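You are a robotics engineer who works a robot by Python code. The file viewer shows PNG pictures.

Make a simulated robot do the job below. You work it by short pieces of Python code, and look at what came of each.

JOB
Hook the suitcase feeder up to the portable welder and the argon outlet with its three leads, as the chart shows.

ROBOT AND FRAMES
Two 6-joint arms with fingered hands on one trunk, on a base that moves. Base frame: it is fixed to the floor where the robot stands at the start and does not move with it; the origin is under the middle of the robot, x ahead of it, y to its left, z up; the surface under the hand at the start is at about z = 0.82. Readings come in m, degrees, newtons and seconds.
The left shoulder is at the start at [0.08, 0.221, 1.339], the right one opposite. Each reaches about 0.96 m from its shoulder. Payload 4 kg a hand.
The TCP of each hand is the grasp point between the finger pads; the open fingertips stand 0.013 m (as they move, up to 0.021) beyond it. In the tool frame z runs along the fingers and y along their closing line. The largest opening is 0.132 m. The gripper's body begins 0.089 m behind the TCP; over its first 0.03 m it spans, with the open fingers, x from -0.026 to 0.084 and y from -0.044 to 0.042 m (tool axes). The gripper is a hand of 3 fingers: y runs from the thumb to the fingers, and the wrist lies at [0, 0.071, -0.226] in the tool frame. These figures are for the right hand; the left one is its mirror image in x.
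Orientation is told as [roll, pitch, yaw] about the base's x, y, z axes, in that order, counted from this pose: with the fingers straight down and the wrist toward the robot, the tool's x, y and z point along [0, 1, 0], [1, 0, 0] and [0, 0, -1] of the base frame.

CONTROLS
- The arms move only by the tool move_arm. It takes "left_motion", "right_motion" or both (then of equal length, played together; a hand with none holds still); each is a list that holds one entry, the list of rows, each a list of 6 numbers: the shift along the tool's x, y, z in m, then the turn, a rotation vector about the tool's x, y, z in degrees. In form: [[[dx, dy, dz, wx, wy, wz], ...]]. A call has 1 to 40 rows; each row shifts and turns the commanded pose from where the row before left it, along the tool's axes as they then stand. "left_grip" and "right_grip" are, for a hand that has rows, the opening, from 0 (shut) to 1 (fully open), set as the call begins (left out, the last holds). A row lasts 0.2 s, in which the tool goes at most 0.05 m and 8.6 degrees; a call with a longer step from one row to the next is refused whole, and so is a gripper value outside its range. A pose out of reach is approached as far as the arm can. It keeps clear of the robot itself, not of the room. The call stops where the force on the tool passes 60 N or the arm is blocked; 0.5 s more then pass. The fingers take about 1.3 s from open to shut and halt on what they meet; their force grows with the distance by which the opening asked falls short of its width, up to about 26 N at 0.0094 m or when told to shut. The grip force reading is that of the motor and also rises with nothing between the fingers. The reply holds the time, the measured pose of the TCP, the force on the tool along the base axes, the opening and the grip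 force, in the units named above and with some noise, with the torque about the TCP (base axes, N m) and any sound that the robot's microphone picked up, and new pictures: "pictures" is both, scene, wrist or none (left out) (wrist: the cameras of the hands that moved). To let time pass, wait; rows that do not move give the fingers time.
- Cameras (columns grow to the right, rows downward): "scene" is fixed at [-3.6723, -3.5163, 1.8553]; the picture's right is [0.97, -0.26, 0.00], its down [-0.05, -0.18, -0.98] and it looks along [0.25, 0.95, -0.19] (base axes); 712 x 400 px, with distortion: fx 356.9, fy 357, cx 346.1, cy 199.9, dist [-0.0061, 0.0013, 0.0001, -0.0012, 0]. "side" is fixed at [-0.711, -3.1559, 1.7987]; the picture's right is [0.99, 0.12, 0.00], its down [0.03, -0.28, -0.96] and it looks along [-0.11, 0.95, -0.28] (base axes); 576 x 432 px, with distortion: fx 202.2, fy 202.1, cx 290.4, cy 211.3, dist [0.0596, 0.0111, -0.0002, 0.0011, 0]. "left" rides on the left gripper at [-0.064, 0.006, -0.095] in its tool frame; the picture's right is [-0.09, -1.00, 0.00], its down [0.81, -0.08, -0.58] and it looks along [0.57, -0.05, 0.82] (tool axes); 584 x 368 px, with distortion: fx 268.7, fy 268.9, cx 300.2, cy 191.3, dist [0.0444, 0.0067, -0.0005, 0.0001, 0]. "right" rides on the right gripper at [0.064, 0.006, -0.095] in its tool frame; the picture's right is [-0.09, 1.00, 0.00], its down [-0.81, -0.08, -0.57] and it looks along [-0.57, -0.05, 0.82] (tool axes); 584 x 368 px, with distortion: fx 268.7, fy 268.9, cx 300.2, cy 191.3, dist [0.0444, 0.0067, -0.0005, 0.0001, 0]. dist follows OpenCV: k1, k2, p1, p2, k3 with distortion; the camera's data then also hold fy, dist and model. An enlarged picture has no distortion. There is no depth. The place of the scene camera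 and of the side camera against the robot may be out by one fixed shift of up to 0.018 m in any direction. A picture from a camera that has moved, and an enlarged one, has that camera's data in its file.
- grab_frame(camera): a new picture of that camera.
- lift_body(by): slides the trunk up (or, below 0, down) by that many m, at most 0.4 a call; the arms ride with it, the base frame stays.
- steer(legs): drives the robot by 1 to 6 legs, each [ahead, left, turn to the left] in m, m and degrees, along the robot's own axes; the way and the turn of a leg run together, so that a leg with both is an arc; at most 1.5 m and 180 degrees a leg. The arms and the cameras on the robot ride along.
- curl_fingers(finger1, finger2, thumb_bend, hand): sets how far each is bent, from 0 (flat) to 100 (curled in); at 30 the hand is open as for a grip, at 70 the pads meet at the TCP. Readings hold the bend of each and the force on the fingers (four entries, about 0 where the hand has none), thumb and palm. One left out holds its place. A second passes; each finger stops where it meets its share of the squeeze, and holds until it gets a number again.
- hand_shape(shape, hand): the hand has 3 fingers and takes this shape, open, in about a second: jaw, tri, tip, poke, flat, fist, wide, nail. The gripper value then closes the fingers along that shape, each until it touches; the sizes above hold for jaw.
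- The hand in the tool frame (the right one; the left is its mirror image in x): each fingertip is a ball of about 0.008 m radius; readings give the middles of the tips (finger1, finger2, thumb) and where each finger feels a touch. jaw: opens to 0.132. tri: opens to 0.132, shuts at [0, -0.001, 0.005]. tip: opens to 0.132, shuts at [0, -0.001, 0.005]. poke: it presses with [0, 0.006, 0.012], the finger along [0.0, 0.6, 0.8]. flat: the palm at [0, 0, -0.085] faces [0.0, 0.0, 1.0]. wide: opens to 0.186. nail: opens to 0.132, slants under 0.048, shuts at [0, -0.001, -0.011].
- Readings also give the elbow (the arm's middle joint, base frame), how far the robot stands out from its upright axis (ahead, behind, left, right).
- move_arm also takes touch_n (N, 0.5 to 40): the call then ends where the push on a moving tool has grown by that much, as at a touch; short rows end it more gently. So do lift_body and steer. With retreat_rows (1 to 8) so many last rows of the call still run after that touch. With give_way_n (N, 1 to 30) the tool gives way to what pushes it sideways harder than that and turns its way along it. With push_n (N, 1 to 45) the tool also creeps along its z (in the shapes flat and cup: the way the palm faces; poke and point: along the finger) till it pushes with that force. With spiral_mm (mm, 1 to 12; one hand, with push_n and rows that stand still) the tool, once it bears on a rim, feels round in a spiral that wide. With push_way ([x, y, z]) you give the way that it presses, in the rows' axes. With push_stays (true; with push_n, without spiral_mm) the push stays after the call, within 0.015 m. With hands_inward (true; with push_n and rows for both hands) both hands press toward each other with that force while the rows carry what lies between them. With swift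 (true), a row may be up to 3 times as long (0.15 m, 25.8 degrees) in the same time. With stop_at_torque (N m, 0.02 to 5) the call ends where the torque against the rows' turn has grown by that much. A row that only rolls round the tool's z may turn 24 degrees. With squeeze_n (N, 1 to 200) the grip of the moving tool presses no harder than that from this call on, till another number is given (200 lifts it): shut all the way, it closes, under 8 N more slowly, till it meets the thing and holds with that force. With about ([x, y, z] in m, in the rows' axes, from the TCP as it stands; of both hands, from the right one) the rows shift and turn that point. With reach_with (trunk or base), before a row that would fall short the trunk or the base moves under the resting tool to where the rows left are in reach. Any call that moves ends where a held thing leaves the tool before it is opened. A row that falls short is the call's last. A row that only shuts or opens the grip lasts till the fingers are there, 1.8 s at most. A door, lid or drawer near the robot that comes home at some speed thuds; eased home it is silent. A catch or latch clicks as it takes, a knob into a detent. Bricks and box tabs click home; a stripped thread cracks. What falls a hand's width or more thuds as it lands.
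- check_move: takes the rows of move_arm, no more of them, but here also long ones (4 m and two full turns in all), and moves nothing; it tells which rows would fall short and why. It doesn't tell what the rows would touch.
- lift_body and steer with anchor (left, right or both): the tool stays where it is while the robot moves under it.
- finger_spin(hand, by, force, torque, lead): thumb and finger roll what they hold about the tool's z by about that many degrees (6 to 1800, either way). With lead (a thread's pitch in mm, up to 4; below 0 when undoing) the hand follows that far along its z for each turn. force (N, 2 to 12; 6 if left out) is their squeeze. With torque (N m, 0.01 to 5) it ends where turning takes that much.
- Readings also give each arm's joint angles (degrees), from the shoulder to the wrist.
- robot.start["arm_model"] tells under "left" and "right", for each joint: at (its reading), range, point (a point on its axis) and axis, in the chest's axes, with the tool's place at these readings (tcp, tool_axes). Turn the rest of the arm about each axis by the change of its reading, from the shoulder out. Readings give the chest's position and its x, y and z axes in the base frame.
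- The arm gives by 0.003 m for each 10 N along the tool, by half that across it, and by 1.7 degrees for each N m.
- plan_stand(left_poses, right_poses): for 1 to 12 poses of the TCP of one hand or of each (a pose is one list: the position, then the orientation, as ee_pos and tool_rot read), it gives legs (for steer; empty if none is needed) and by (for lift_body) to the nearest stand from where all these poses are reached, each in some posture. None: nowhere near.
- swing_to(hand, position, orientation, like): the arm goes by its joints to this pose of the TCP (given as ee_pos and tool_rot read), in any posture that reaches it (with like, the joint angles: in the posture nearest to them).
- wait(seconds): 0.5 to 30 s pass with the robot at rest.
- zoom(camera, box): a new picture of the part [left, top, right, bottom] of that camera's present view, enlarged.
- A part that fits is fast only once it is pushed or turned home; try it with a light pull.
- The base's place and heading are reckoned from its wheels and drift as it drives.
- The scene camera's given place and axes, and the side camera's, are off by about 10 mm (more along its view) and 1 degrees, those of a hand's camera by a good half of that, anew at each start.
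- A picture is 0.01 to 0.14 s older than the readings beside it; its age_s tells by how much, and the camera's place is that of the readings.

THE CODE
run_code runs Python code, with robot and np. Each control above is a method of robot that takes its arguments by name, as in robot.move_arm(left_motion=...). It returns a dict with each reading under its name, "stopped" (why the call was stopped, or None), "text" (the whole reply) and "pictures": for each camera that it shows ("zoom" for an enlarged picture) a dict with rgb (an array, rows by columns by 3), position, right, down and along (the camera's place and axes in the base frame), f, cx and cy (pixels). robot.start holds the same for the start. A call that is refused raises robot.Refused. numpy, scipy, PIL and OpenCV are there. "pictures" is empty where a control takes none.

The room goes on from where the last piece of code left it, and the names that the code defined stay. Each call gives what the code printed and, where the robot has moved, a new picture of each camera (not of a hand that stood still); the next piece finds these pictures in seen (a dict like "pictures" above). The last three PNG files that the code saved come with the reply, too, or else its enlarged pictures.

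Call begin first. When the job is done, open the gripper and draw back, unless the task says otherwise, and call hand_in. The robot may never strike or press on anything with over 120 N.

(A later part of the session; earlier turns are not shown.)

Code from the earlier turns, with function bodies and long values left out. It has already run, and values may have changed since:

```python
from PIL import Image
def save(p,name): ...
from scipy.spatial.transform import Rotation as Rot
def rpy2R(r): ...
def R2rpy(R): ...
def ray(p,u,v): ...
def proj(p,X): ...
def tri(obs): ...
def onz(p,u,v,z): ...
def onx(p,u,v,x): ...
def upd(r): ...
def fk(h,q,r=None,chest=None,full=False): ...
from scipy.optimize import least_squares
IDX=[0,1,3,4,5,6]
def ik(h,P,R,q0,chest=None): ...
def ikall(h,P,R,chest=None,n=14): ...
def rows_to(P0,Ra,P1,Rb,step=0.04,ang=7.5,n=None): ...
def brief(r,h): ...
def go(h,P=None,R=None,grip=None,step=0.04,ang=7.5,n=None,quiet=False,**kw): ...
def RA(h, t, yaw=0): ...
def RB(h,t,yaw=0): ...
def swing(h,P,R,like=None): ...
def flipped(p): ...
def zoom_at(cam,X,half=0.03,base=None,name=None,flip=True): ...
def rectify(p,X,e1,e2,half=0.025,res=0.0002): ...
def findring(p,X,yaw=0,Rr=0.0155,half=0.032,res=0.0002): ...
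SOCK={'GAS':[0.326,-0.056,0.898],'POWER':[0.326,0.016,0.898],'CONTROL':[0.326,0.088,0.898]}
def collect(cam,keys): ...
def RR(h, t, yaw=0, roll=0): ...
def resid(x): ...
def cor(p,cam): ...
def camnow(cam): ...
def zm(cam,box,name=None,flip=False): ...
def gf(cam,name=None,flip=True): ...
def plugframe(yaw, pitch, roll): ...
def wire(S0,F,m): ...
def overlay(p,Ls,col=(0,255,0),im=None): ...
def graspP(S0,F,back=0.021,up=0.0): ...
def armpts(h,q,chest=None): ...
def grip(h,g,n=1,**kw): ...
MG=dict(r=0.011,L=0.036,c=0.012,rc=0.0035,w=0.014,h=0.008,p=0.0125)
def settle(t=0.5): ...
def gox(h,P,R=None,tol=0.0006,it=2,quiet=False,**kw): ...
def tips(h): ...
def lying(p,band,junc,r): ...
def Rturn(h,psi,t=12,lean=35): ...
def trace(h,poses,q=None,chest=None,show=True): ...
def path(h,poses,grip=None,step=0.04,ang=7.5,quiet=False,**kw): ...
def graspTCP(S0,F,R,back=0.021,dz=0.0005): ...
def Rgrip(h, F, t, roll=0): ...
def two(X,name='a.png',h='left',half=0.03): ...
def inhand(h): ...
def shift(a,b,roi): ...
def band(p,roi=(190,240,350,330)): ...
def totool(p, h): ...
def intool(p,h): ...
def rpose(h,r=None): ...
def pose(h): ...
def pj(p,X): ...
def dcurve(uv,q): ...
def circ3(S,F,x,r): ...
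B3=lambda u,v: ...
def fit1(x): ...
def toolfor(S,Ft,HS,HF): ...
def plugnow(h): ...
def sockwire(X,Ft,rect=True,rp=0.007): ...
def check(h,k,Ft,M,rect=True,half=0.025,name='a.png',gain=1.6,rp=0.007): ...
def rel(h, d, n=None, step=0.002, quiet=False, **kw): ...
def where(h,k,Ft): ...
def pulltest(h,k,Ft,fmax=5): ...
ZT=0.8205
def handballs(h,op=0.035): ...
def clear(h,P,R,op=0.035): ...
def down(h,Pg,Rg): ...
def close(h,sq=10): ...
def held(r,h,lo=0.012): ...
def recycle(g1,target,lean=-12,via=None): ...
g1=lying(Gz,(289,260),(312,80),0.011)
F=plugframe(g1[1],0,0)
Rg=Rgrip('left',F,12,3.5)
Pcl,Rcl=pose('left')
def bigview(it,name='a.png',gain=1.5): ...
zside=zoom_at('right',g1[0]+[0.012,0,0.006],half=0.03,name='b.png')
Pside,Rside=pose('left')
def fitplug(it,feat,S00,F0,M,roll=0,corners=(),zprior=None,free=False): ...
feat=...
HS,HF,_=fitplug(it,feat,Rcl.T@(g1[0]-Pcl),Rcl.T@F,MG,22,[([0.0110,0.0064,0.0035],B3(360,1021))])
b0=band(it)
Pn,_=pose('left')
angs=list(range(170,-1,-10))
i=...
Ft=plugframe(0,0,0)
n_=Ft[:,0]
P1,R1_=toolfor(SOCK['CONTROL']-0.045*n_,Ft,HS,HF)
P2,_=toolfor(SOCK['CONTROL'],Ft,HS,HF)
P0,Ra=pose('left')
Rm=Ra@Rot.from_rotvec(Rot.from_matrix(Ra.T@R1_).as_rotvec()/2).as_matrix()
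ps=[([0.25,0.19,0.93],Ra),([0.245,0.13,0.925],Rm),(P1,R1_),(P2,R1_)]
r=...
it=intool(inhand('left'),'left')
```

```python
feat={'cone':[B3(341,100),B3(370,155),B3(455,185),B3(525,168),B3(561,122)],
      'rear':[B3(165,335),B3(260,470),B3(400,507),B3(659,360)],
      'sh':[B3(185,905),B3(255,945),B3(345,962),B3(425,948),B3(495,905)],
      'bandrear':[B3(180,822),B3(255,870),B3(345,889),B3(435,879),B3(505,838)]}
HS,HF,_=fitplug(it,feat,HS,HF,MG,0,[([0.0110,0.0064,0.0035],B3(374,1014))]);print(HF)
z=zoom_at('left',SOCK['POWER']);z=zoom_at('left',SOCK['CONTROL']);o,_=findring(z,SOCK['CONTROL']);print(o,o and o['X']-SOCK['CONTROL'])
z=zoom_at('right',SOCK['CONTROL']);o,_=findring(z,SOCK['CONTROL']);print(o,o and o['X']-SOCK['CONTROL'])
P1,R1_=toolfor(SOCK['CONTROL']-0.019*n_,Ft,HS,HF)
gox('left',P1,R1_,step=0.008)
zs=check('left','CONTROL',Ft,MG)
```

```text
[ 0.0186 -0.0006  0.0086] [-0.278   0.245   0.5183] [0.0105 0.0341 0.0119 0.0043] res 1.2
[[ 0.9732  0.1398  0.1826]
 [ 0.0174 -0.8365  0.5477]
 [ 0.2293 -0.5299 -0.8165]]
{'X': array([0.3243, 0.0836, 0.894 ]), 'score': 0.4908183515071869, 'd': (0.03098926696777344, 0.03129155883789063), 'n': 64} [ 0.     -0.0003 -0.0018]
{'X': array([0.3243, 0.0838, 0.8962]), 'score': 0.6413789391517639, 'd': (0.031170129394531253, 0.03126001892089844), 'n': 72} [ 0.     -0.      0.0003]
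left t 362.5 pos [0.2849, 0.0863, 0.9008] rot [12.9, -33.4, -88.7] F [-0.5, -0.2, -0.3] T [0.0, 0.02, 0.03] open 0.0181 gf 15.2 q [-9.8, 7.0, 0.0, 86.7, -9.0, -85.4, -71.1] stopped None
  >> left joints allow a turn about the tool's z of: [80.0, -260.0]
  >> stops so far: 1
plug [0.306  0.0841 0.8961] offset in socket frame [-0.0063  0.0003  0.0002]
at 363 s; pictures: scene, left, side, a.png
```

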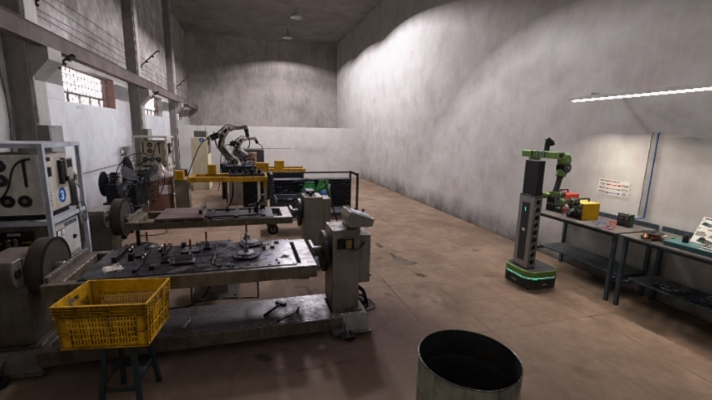

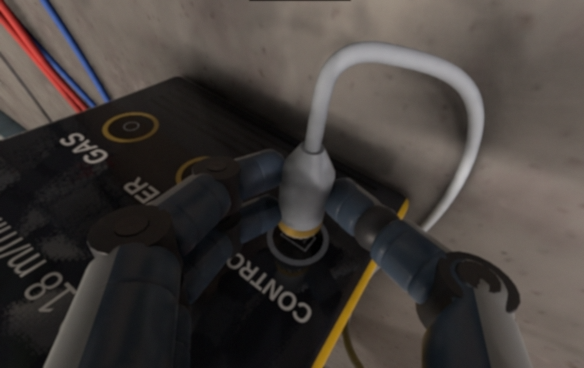

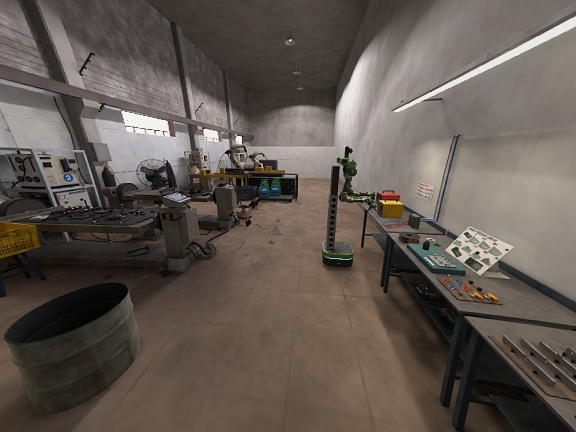

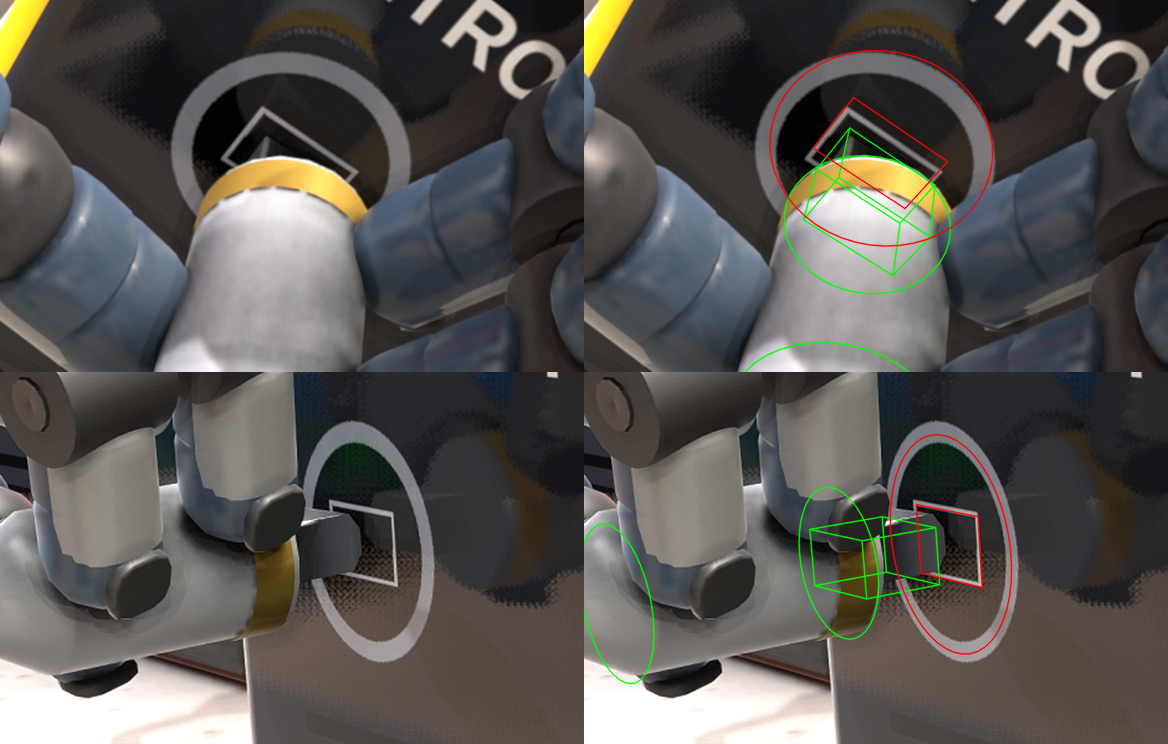

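```python
SOCK['CONTROL']=np.array([0.3243,0.0836,0.8942])
rel('left',[0,-0.0005,-0.0018],quiet=True);where('left','CONTROL',Ft)
r=rel('left',0.016*n_,step=0.0015,touch_n=6);r=settle();brief(r,'left');where('left','CONTROL',Ft);print(r['left_finger forces'],band(inhand('left')))
zs=check('left','CONTROL',Ft,MG)
```

```text
shoulder offset mm [-18.5  -1.1   1.1]
left t 365.1 pos [0.2904, 0.0852, 0.8986] rot [12.7, -33.4, -88.8] F [-2.1, -0.1, 0.6] T [0.0, 0.0, -0.03] open 0.0183 gf 14.6 q [-9.9, 8.0, 0.0, 85.1, -9.0, -84.9, -71.0] stopped stopped in row 8 (left hand): the force on the tool changed by as much as was asked; the commanded pose now lies on the row's line, as far along as the tool got
  >> left joints allow a turn about the tool's z of: [80.0, -260.0]
  >> stops so far: 1
  >> stopped in row 8 (left hand): the force on the tool changed by as much as was asked; the commanded pose now lies on the row's line, as far along as the tool got
left t 365.6 pos [0.2904, 0.0851, 0.8988] rot [12.7, -33.4, -88.8] F [-3.2, -0.4, 0.5] T [0.01, 0.0, 0.01] open 0.0183 gf 15.3 q [-10.0, 8.0, 0.0, 85.1, -9.0, -84.9, -70.9] stopped None
  >> stops so far: 1
shoulder offset mm [-13.7  -2.4  -0.6]
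[7.1, 6.0, 0.0, 0.1, 13.0, 0.0] (np.float64(255.7), np.float64(296.6), 2684)
plug [0.3106 0.0812 0.8936] offset in socket frame [-0.0017 -0.0024 -0.0005]
at 366 s; pictures: scene, left, side, a.png
```

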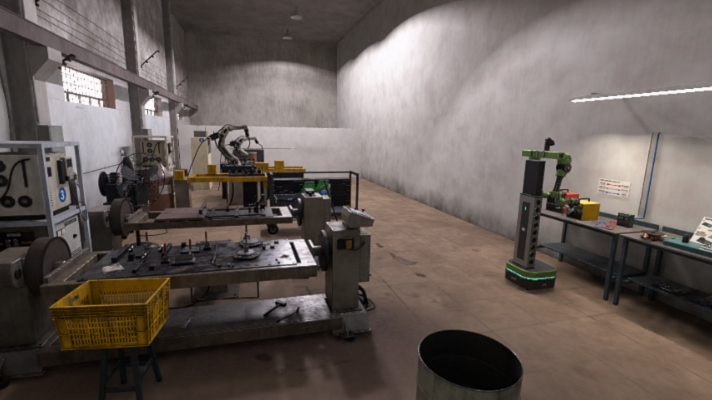

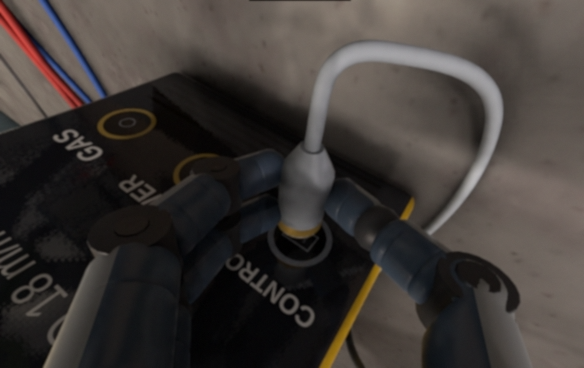

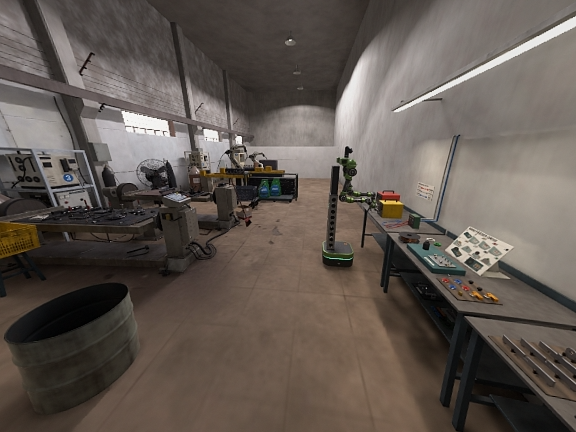

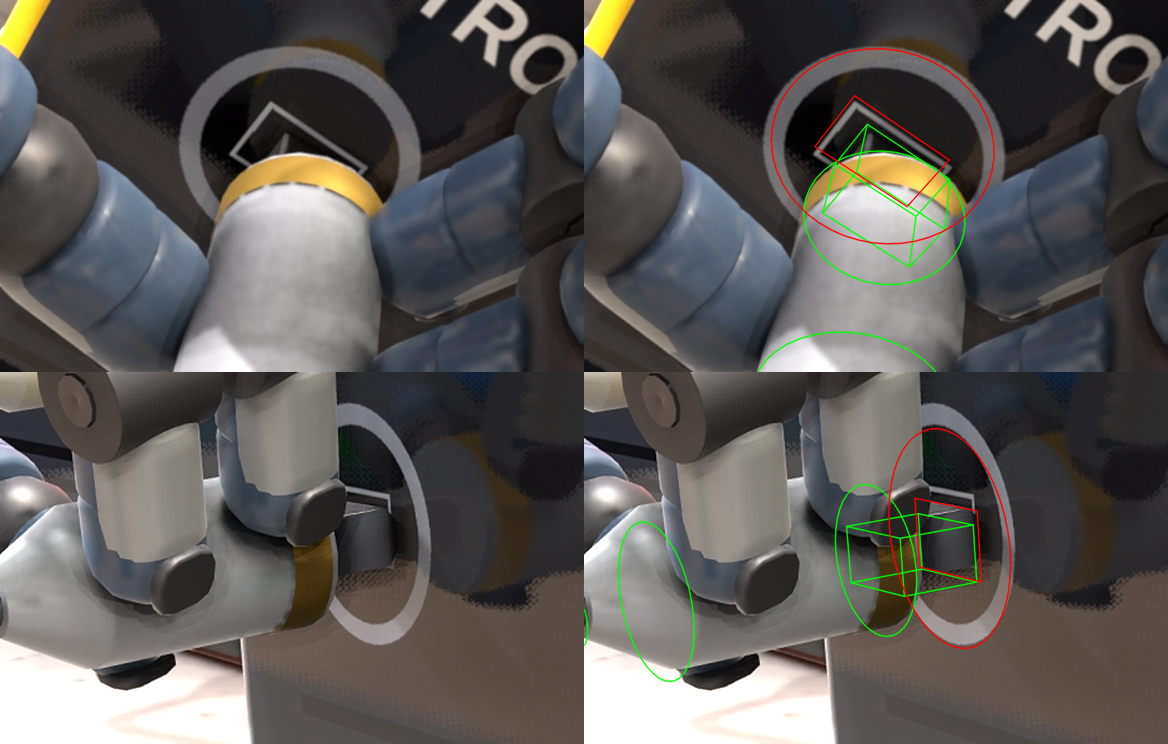

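```python
def pushway(h,n): return [float(v) for v in rpose(h)[1].T@n]
r=rel('left',[0,0.002,0.0006],n=8,push_n=3,push_way=pushway('left',n_));r=settle();brief(r,'left');where('left','CONTROL',Ft);print(r['left_finger forces'],band(inhand('left')))
zs=check('left','CONTROL',Ft,MG)
```

```text
left t 367.6 pos [0.2919, 0.0866, 0.8993] rot [12.8, -33.4, -88.7] F [-0.6, 0.2, -0.2] T [0.01, 0.03, -0.01] open 0.0175 gf 14.9 q [-9.7, 8.0, 0.0, 85.2, -9.0, -84.9, -71.2] stopped None
  >> left joints allow a turn about the tool's z of: [80.0, -260.0]
  >> stops so far: 1
left t 368.1 pos [0.2919, 0.0866, 0.8994] rot [12.8, -33.4, -88.7] F [-0.9, 0.2, -0.1] T [-0.01, 0.0, 0.01] open 0.0175 gf 14.8 q [-9.7, 8.0, 0.0, 85.2, -9.0, -84.9, -71.2] stopped None
  >> stops so far: 1
shoulder offset mm [-12.4  -0.8   1.4]
[7.1, 5.5, 0.0, 0.0, 13.0, 0.0] (np.float64(256.3), np.float64(296.5), 2655)
plug [0.3119 0.0828 0.8956] offset in socket frame [-0.0004 -0.0008  0.0014]
at 368 s; pictures: scene, side, a.png
```

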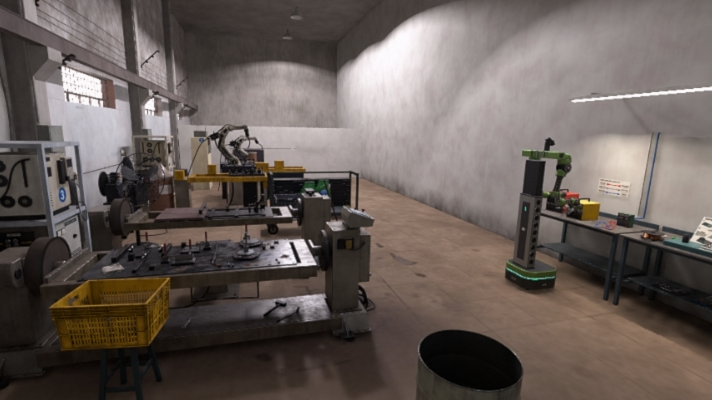

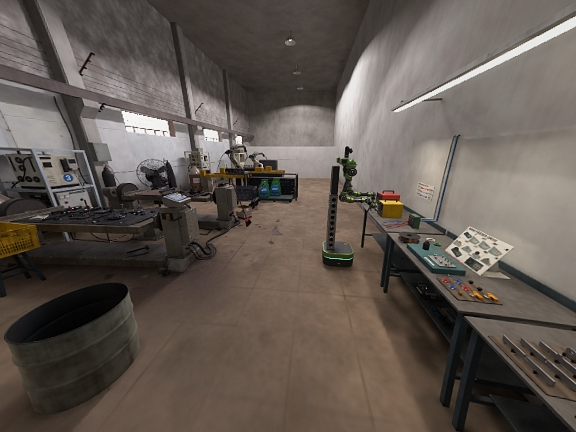

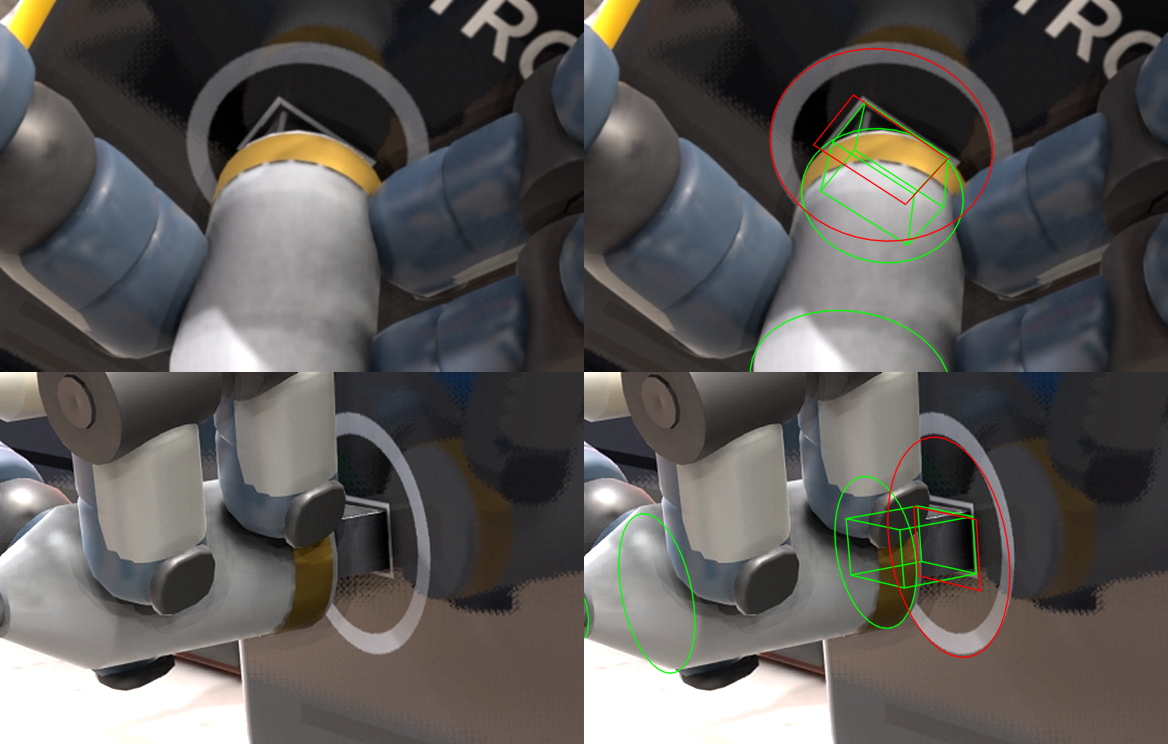

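```python
def heard(r): return [l for l in r['text'].split('\n') if 'heard' in l]
def seat(h,k,Ft,fmax=27,sq=22):
    n=Ft[:,0];firm=False
    for i in range(14):
        r=rel(h,0.002*n,step=0.001,quiet=True)
        F=np.array(r[h+'_contact_force']);print(F,r[h+'_ft_torque'],r[h+'_opening'],heard(r),r['stopped'],end=' ');o=where(h,k,Ft)
        if heard(r) or r['stopped'] or -F@n>fmax: break
        if -F@n>8 and o[0]<-0.011: print('on rim?');break
        if not firm and o[0]>-0.008:
            grip(h,0.0,n=2,squeeze_n=sq);firm=True
    return r
r=seat('left','CONTROL',Ft)
zs=check('left','CONTROL',Ft,MG)
```

```text
[-1.4  0.6 -0.1] [0.01, 0.0, 0.01] 0.0175 [] None shoulder offset mm [-10.6   0.8   1.8]
[-4.6  0.7 -0.3] [0.02, 0.05, 0.04] 0.0175 [] None shoulder offset mm [-9.4  0.4  1.4]
[-5.9  1.1 -0.9] [0.01, 0.07, 0.01] 0.0175 [] None shoulder offset mm [-9.6 -0.1  1.2]
[-5.9  0.7 -1.3] [-0.01, 0.05, 0.0] 0.0184 [] None shoulder offset mm [-7.   1.3  1.9]
[-9.   0.3 -0.3] [-0.01, 0.05, -0.02] 0.0185 [] None shoulder offset mm [-5.2  0.3  1. ]
[-10.    0.4   0.6] [-0.01, 0.01, -0.02] 0.0185 [] None shoulder offset mm [-6.1  1.2  1.2]
[-12.8   0.3   1.7] [-0.04, 0.01, -0.05] 0.0185 [] None shoulder offset mm [-4.6  1.4 -0.3]
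[-14.6  -0.8   0.1] [-0.01, 0.04, -0.06] 0.0185 [] None shoulder offset mm [-4.4  1.5  1. ]
[-13.7   0.1   0. ] [-0.02, 0.05, -0.02] 0.0184 ['heard: snap'] None shoulder offset mm [-0.7 -0.2  0.4]
plug [0.3236 0.0834 0.8946] offset in socket frame [ 0.0113 -0.0002  0.0004]
at 374 s; pictures: scene, left, side, a.png
```

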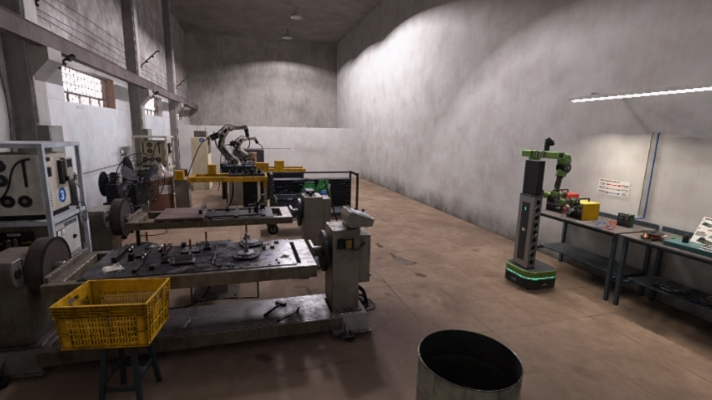

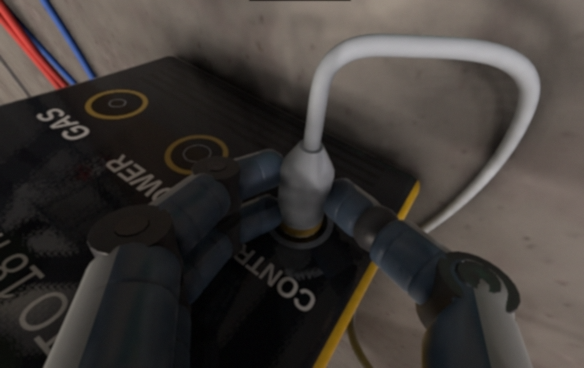

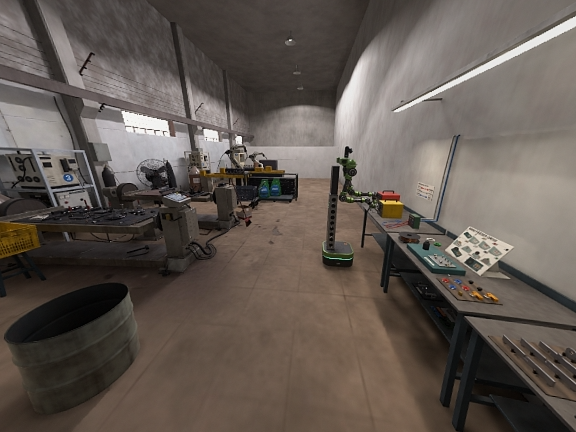

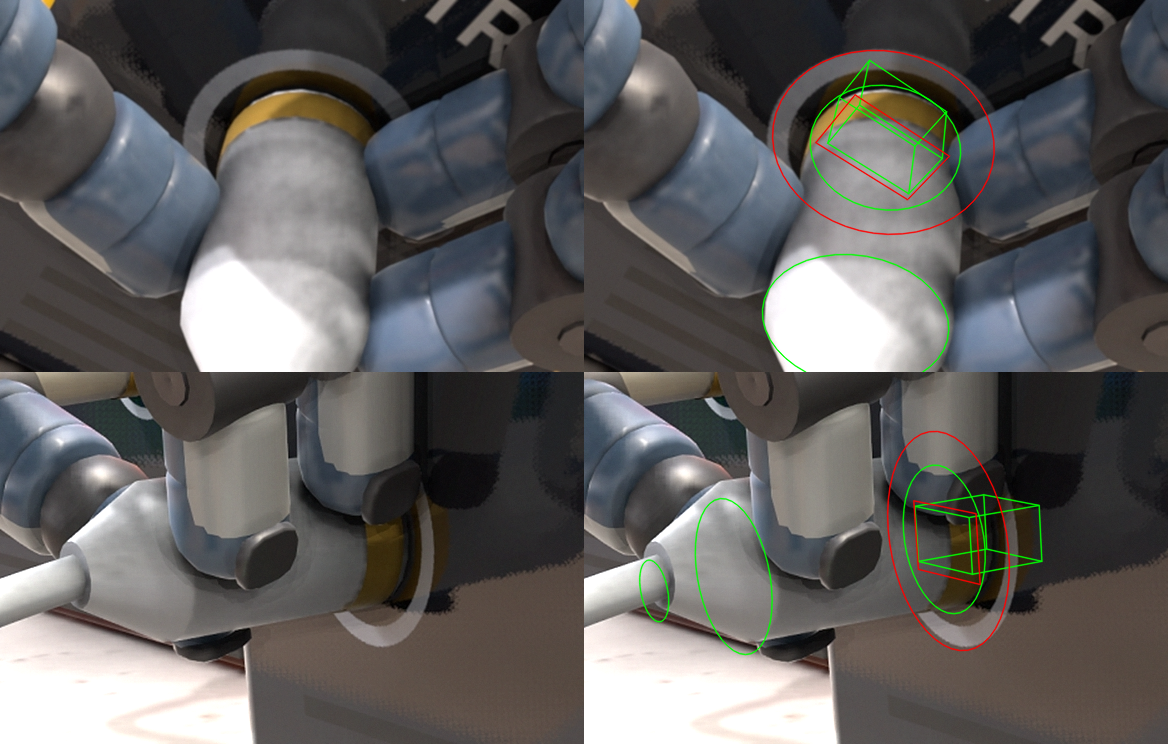

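```python
r=pulltest('left','CONTROL',Ft)
rel('left',0.001*n_,quiet=True)
r=grip('left',0.33)
P,R=pose('left')
go('left',P-0.035*R[:,2]-0.008*n_,R,step=0.01,quiet=True)
go('left',[0.22,0.22,1.0],RR('left',25,0),grip=1.0)
gf('left','a.png');gf('right','b.png')
```

```text
-13.2 shoulder offset mm [-0.5  0.5  0.5]
-6.7 shoulder offset mm [-0.1  0.2  1.6]
-3.1 shoulder offset mm [-0.4  0.   1.7]
2.2 shoulder offset mm [-1.2 -0.4  1.4]
pull [5.0, 1.3, -2.8]
left t 385.7 pos [0.2236, 0.2176, 1.0025] rot [25.0, -0.2, -90.1] F [0.3, 0.7, 1.3] T [-0.04, 0.0, 0.0] open 0.1315 gf 0.2 q [-13.0, -7.5, 0.0, 116.8, -44.5, -93.8, -77.3] stopped None
  >> left joints allow a turn about the tool's z of: [80.0, -30.0]
  >> stops so far: 1
at 386 s; pictures: scene, left, side, a.png, b.png
```

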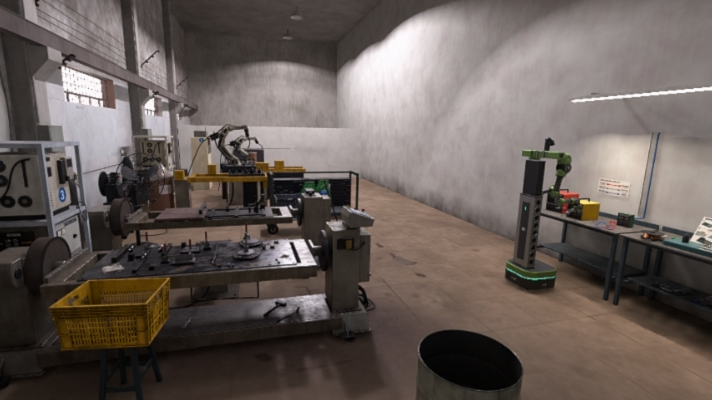

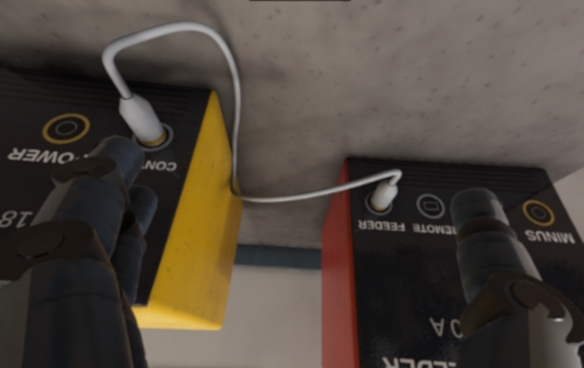

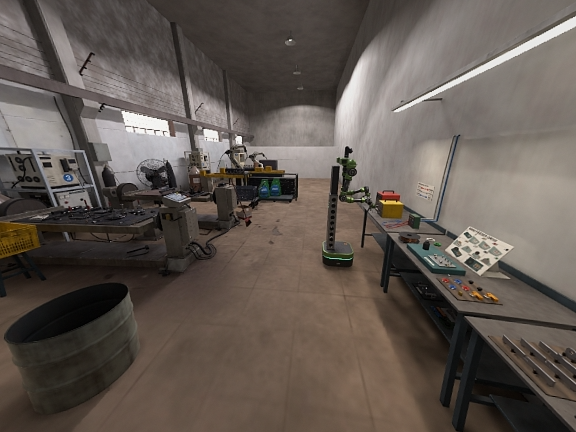

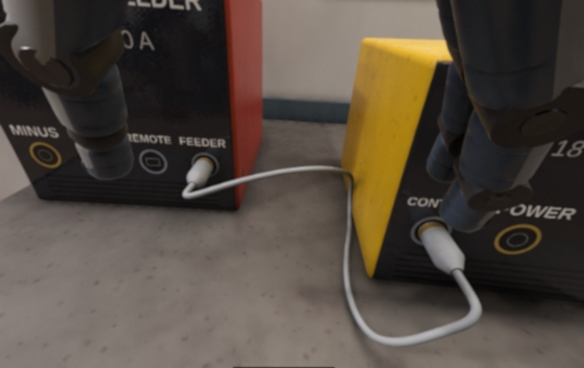

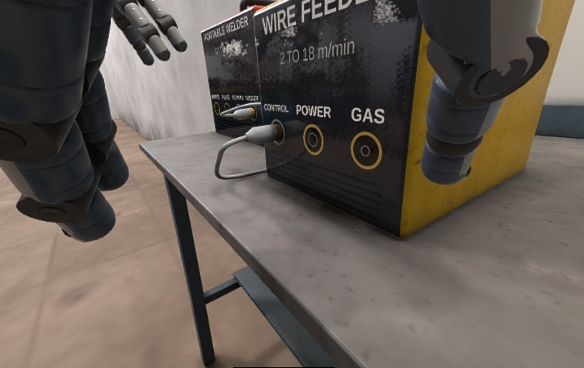

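```python
ps=[([0.15,0.33,1.1],RR('left',40,0)),([0.12,0.36,1.22],RR('left',55,0))]
print(trace('left',ps))
path('left',ps)
ps=[([0.17,-0.22,0.98],RR('right',25,30)),([0.17,-0.28,1.05],RR('right',15,10))]
print(trace('right',ps))
path('right',ps)
```

```text
[0.15 0.33 1.1 ] [ 11. -25. 142. -34. -74. -89.] 0.0 el [-0.31  0.2   1.15] wr [0.005 0.259 1.273]
[0.12 0.36 1.22] [  34.  -33.  147.  -10.  -44. -100.] 0.576 el [-0.33  0.13  1.17] wr [-0.062  0.309  1.279]
0.5759448929285997
left t 387.5 pos [0.1423, 0.3389, 1.1191] rot [42.7, 0.2, -89.9] F [0.2, -0.3, -0.5] T [-0.02, -0.01, 0.0] open 0.1315 gf 0.0 q [14.8, -26.6, 0.0, 145.2, -31.2, -71.6, -91.5] stopped None
  >> left hand out of reach, approached as far as the arm can: row 6 (row 6: the arm would meet the robot's body; short by 0.01 m and 1.0 degrees)
  >> left joints allow a turn about the tool's z of: [0.0, -50.0]
  >> stops so far: 1
[ 0.17 -0.22  0.98] [  -3.  -21.  124.  -28.  -66. -105.] 0.0 el [-0.29 -0.22  1.14] wr [ 0.052 -0.206  1.184]
[ 0.17 -0.28  1.05] [   0.  -10.  129.  -37.  -96. -106.] 0.0 el [-0.22 -0.22  1.13] wr [ 0.1   -0.22   1.268]
1.8784739503504392e-10
right t 389.7 pos [0.1721, -0.2793, 1.0461] rot [-15.0, 0.1, 99.9] F [-0.3, 0.0, -1.0] T [-0.01, -0.03, 0.0] open 0.1319 gf 0.0 q [-0.1, -9.9, 0.0, 129.0, -37.0, -95.3, -106.0] stopped None
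  >> right joints allow a turn about the tool's z of: [30.0, -60.0]
  >> stops so far: 1
at 390 s; pictures: scene, right, left, side
```

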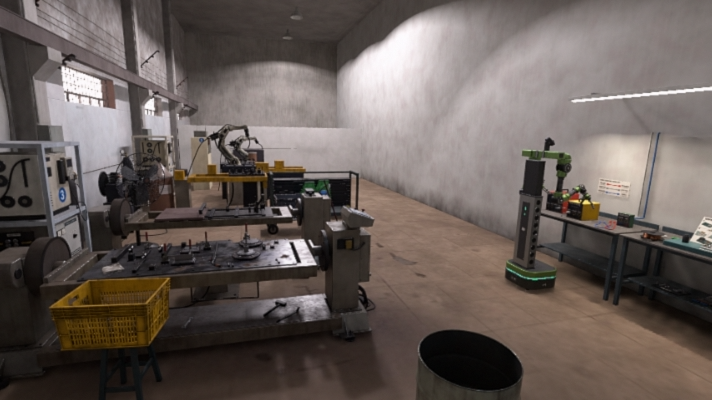

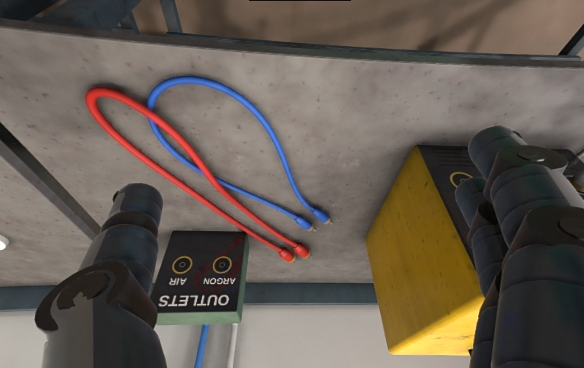

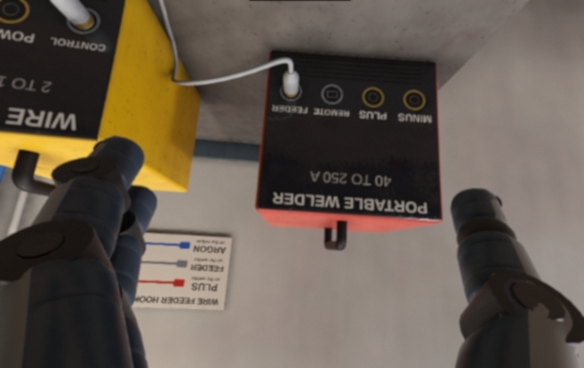

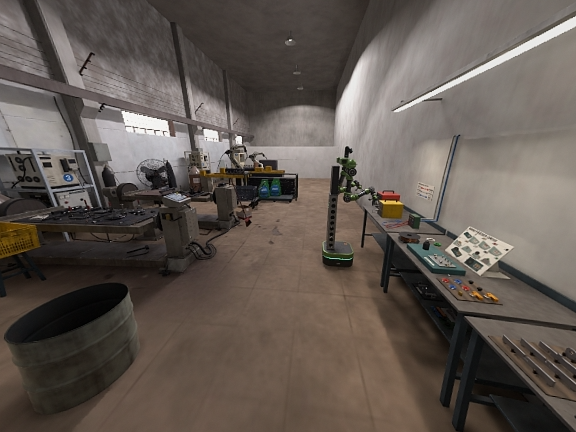

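```python
RT=gf('right')
for q in ([25,10,0,120,-20,-70,-90],[30,15,0,120,-25,-80,-95]):
    P,R,pts=fk('left',q,full=True);print(P,R[:,2],pts[3],pts[5])
Rz=zoom_at('right',[0.60,-0.23,0.83],half=0.085,name='a.png')
for bx,by,cz in ((-0.03,0,1.5),(0,0,1.5),(-0.03,-0.05,1.45),(0,-0.05,1.45),(0,-0.1,1.45),(0,-0.1,1.40)):
    for P in ([0.635,-0.24,0.838],[0.665,-0.27,0.838]):
        R=Rgrip('right',plugframe(35,0,0),12,3.5)
        q,e=ik('right',np.array(P),R,[0,20,0,60,-30,-70,-110],chest=[bx,by,cz]);print(bx,by,cz,q.round(0)[IDX],round(e,3),armpts('right',q,[bx,by,cz])[:2])
```

```text
[0.3508 0.457  1.2139] [ 0.8564  0.003  -0.5163] [-0.0975  0.2653  1.1457] [0.1617 0.386  1.337 ]
[0.3154 0.5244 1.2275] [ 0.7677  0.1442 -0.6243] [-0.0746  0.2888  1.156 ] [0.1577 0.4229 1.3715]
-0.03 0 1.5 [  -0.   25.   52.  -31.  -50. -106.] 0.0 (array([ 0.2394, -0.2205,  1.177 ]), array([ 0.5638, -0.22  ,  1.0625]))
-0.03 0 1.5 [   3.   33.   38.  -32.  -44. -105.] 0.0 (array([ 0.282 , -0.2334,  1.2069]), array([ 0.5938, -0.25  ,  1.0625]))
0 0 1.5 [  -0.   19.   61.  -30.  -53. -108.] 0.0 (array([ 0.2333, -0.2206,  1.1579]), array([ 0.5638, -0.22  ,  1.0625]))
0 0 1.5 [   3.   25.   51.  -29.  -49. -109.] 0.0 (array([ 0.2701, -0.2318,  1.1776]), array([ 0.5938, -0.25  ,  1.0625]))
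-0.03 -0.05 1.45 [  -6.   23.   64.  -30.  -62. -106.] 0.0 (array([ 0.2262, -0.2532,  1.1199]), array([ 0.5638, -0.22  ,  1.0625]))
-0.03 -0.05 1.45 [  -2.   29.   55.  -30.  -57. -108.] 0.0 (array([ 0.2587, -0.2628,  1.1395]), array([ 0.5938, -0.25  ,  1.0625]))
0 -0.05 1.45 [  -6.   17.   72.  -30.  -64. -107.] 0.0 (array([ 0.2242, -0.2554,  1.1042]), array([ 0.5638, -0.22  ,  1.0625]))
0 -0.05 1.45 [  -2.   22.   64.  -29.  -60. -110.] 0.0 (array([ 0.2547, -0.2637,  1.1187]), array([ 0.5938, -0.25  ,  1.0625]))
0 -0.1 1.45 [ -12.   19.   70.  -32.  -66. -101.] 0.0 (array([ 0.2298, -0.2891,  1.1078]), array([ 0.5638, -0.22  ,  1.0625]))
0 -0.1 1.45 [  -8.   23.   63.  -31.  -62. -104.] 0.0 (array([ 0.258 , -0.296 ,  1.1213]), array([ 0.5938, -0.25  ,  1.0625]))
0 -0.1 1.4 [ -12.   18.   79.  -30.  -74. -106.] 0.0 (array([ 0.227 , -0.2897,  1.0565]), array([ 0.5638, -0.22  ,  1.0625]))
0 -0.1 1.4 [  -8.   22.   73.  -29.  -70. -109.] 0.0 (array([ 0.253 , -0.2967,  1.0686]), array([ 0.5938, -0.25  ,  1.0625]))
at 390 s; pictures: a.png
```

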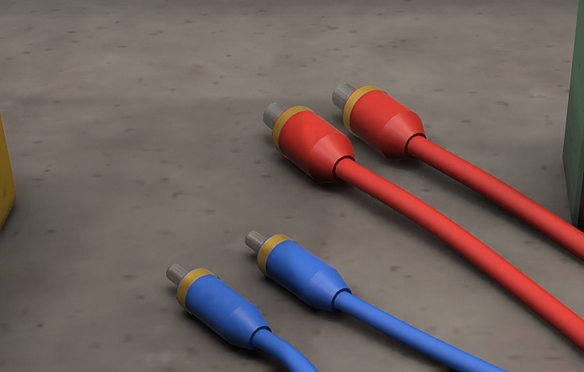

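```python
P,R=fk('left',[30,15,0,120,-25,-80,-95])
P0,Ra=pose('left');ps=[((P0+P)/2+[0.03,0,0],Ra),(P,R)]
print(trace('left',ps));path('left',ps)
r=upd(robot.steer(legs=[[0.24,-0.05,0]]));brief(r,'right');print(r['robot x, y, heading'])
go('right',[0.56,-0.25,0.92],RR('right',10,30));settle()
Ra_=zoom_at('right',[0.645,-0.25,0.834],half=0.045,name='a.png')
gf('right','b.png')
```

```text
[0.26  0.431 1.173] [  25.    2.  131.  -22.  -81. -106.] 0.0 el [-0.14  0.24  1.13] wr [0.107 0.359 1.339]
[0.315 0.524 1.227] [ 30.  15. 120. -25. -80. -95.] 0.0 el [-0.07  0.29  1.16] wr [0.158 0.423 1.372]
1.029207804094553e-10
left t 391.9 pos [0.3115, 0.5252, 1.2244] rot [51.2, -2.8, -77.3] F [-0.6, 0.3, -0.3] T [-0.03, -0.01, 0.02] open 0.1315 gf 0.1 q [30.8, 14.4, 0.0, 121.0, -24.0, -80.3, -95.6] stopped None
  >> left joints allow a turn about the tool's z of: [60.0, -50.0]
  >> stops so far: 1
right t 394.3 pos [0.4068, -0.3295, 1.0455] rot [-14.8, 0.0, 99.7] F [0.1, 0.3, 0.0] T [0.01, 0.01, -0.01] open 0.1319 gf 0.0 q [-0.2, -9.9, 0.0, 129.1, -37.1, -95.4, -105.9] stopped None
  >> stops so far: 1
[-0.0372, -0.0493, -0.0]
right t 396.7 pos [0.5567, -0.2502, 0.9218] rot [-10.1, 0.2, 119.9] F [0.4, -1.0, -0.3] T [-0.01, -0.03, 0.04] open 0.1319 gf 0.2 q [-8.0, 9.8, 0.0, 86.3, -34.8, -73.4, -105.1] stopped None
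  >> right joints allow a turn about the tool's z of: [80.0, -50.0]
  >> stops so far: 1
at 397 s; pictures: scene, right, left, side, a.png, b.png
```

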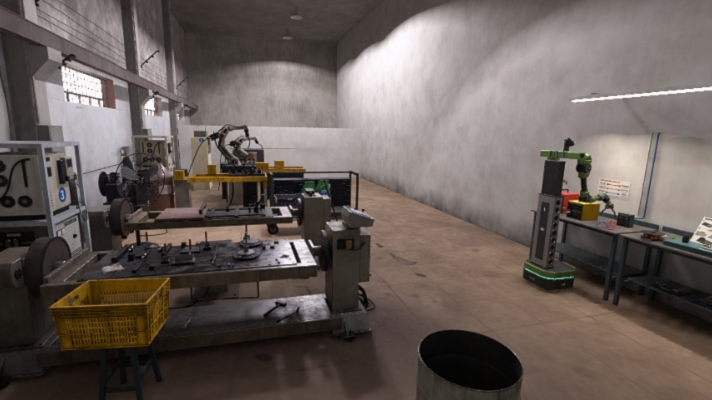

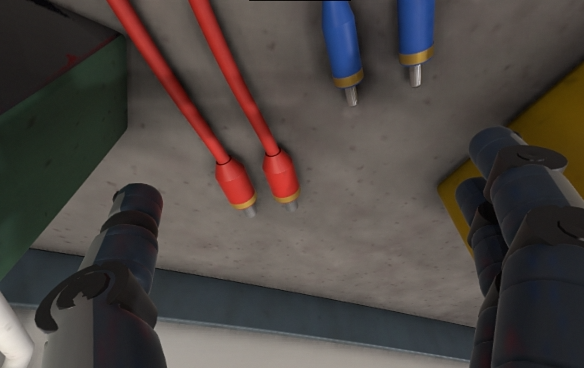

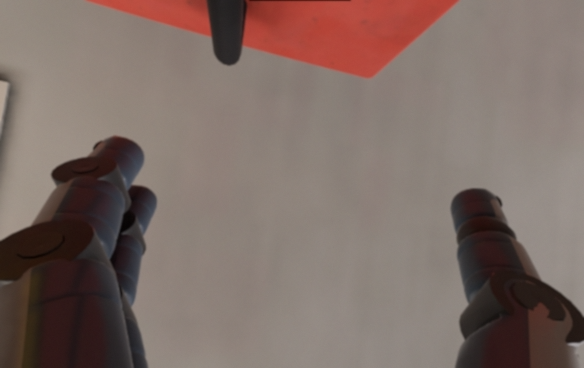

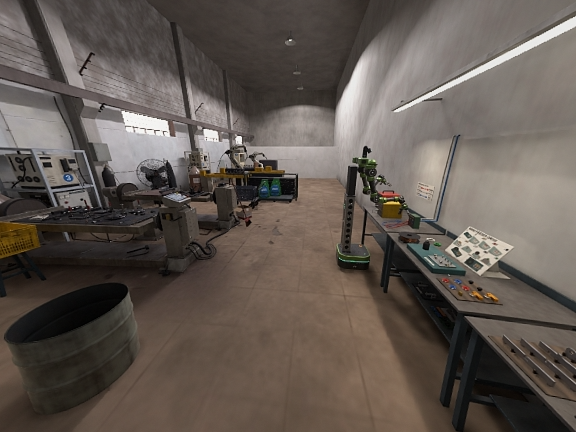

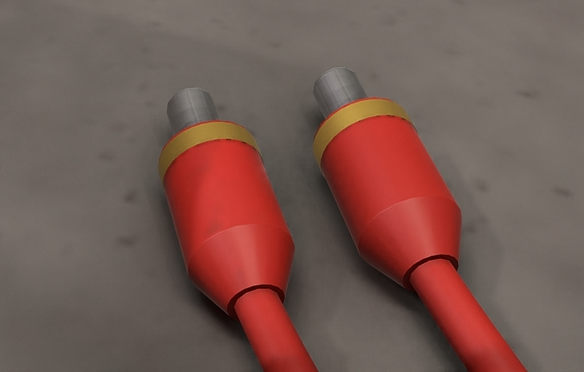

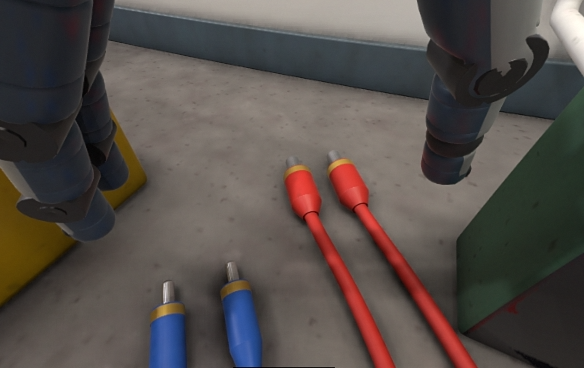

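```python
Ba_=zoom_at('right',[0.525,-0.225,0.831],half=0.04,name='c.png')
ps=[([0.635,-0.235,0.915],RR('right',0,40))];print(trace('right',ps),clear('right',*ps[0],0.11))
go('right',*ps[0],grip=0.8);settle()
Rb_=zoom_at('right',[0.645,-0.252,0.834],half=0.045,name='a.png')
```

```text
[ 0.635 -0.235  0.915] [  -9.   29.   58.  -36.  -68. -113.] 0.0 el [ 0.25 -0.24  1.2 ] wr [ 0.59  -0.181  1.141]
3.7238656911553574e-09 [(0.0372, 2, 'feeder'), (0.0379, 10, 'outlets'), (0.0517, 1, 'feeder')]
right t 398.5 pos [0.6339, -0.2334, 0.9144] rot [-0.2, -0.2, 130.2] F [0.4, 0.6, 0.0] T [0.01, -0.02, -0.02] open 0.1026 gf 0.1 q [-9.4, 28.0, 0.0, 59.5, -36.1, -68.6, -112.9] stopped None
  >> right joints allow a turn about the tool's z of: [60.0, -40.0]
  >> stops so far: 1
at 399 s; pictures: scene, right, side, c.png, a.png
```

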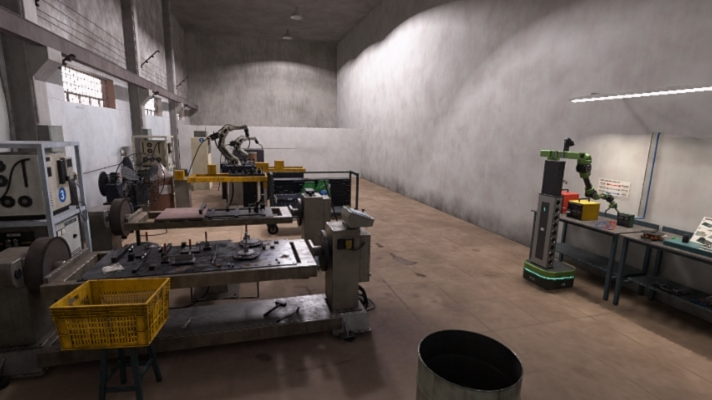

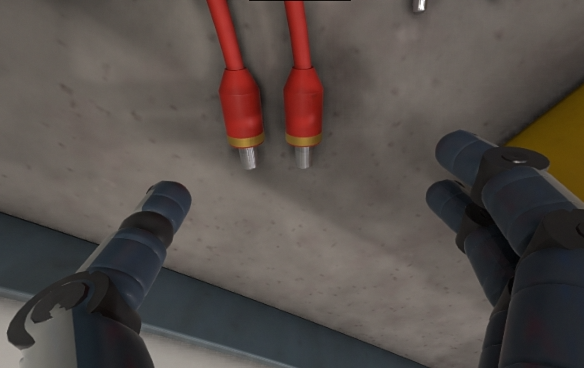

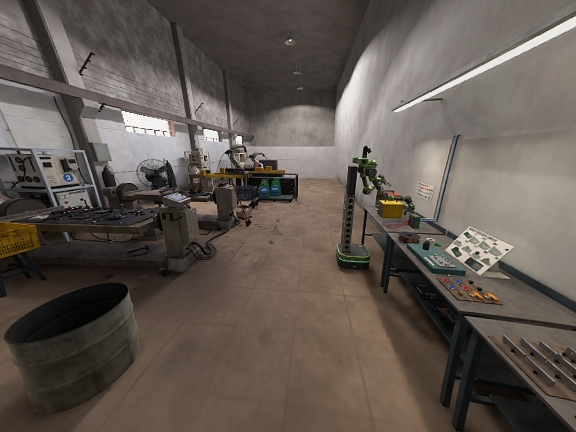

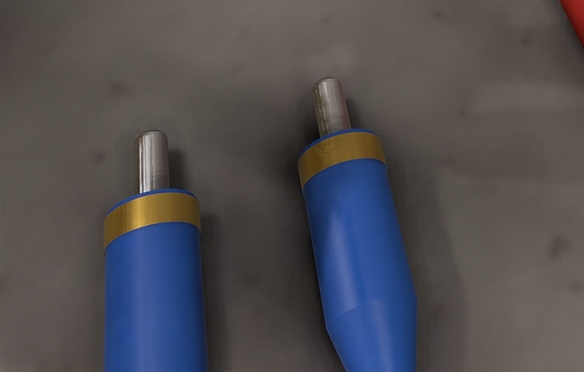

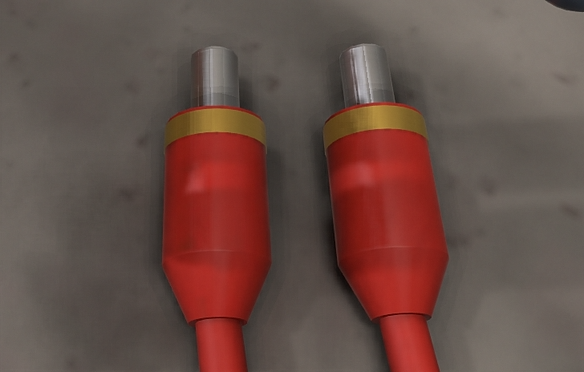

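```python
def fitlying(plugs,M0,free=True):
    # plugs: list of (S guess, yaw guess, [(picture, feat)...])
    ks=['r','L','c','rc','rp','p']
    def f(x):
        M=dict(zip(ks,x[:6]));out=[]
        for j,(_,_,vs) in enumerate(plugs):
            S=x[6+4*j:9+4*j];F=plugframe(np.degrees(x[9+4*j]),0,0)
            for p,feat in vs:
                for k,(xx,rr) in {'cone':(-M['L']-M['c'],M['rc']),'rear':(-M['L'],M['r']),'sh':(0,M['r']),'tip':(M['p'],M['rp'])}.items():
                    if k in feat:
                        uv=pj(p,circ3(S,F,xx,rr));out+=[dcurve(uv,np.array(q,float))/2 for q in feat[k]]
            out.append((S[2]-ZT-M['r'])/0.0007)
        out+=[(M[k]-M0[k])/(0.004 if free else 0.0001) for k in ks]
        return np.array(out)
    x0=np.r_[[M0[k] for k in ks],np.concatenate([np.r_[S,np.radians(y)] for S,y,_ in plugs])]
    s=least_squares(f,x0,x_scale=1e-3);x=s.x;M=dict(zip(ks,map(float,x[:6])))
    print({k:round(v,4) for k,v in M.items()},'res',np.abs(s.fun).max().round(1))
    return M,[(x[6+4*j:9+4*j].copy(),float(np.degrees(x[9+4*j]))) for j in range(len(plugs))]
f1=[(Rb_,{'cone':[(188,323),(217,316),(247,324)],'rear':[(163,264),(216,250),(271,264)],'sh':[(215,107),(166,127),(265,127)],'tip':[(214,46),(191,58),(238,58)]}),
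    (Ra_,{'cone':[(228,308),(240,291),(262,284),(280,292)],'rear':[(188,268),(205,240),(240,224),(275,226),(295,248)],'sh':[(160,165),(175,135),(210,120),(245,128)],'tip':[(167,108),(176,92),(192,87),(210,95)]})]
f2=[(Rb_,{'cone':[(371,320),(400,313),(431,319)],'rear':[(337,262),(390,247),(448,259)],'sh':[(323,125),(370,103),(424,120)],'tip':[(340,57),(362,44),(386,53)]}),
    (Ra_,{'cone':[(404,281),(415,263),(437,254),(456,261)],'rear':[(357,243),(373,213),(408,197),(442,198),(462,220)],'sh':[(314,143),(328,113),(362,98),(398,104)],'tip':[(313,87),(321,71),(338,66),(355,73)]})]
MR,(r1,r2)=fitlying([(onz(Rb_,215,127,0.833),42,f1),(onz(Rb_,373,122,0.833),42,f2)],dict(r=0.013,L=0.034,c=0.014,rc=0.007,rp=0.006,p=0.016))
print(r1,r2)
ims=[]
for p in (Ra_,Rb_):
    im=None
    for g in (r1,r2): im=overlay(p,wire(g[0],plugframe(g[1],0,0),MR),im=im)
    ims.append(im)
Image.fromarray(np.vstack(ims)).save('a.png')
```

```text
{'r': 0.0125, 'L': 0.0341, 'c': 0.0124, 'rc': 0.0065, 'rp': 0.0062, 'p': 0.0206} res 2.1
(array([ 0.6477, -0.227 ,  0.8316]), 35.20408207937535) (array([ 0.6709, -0.2599,  0.8322]), 34.97518287514286)
at 399 s; pictures: a.png
```

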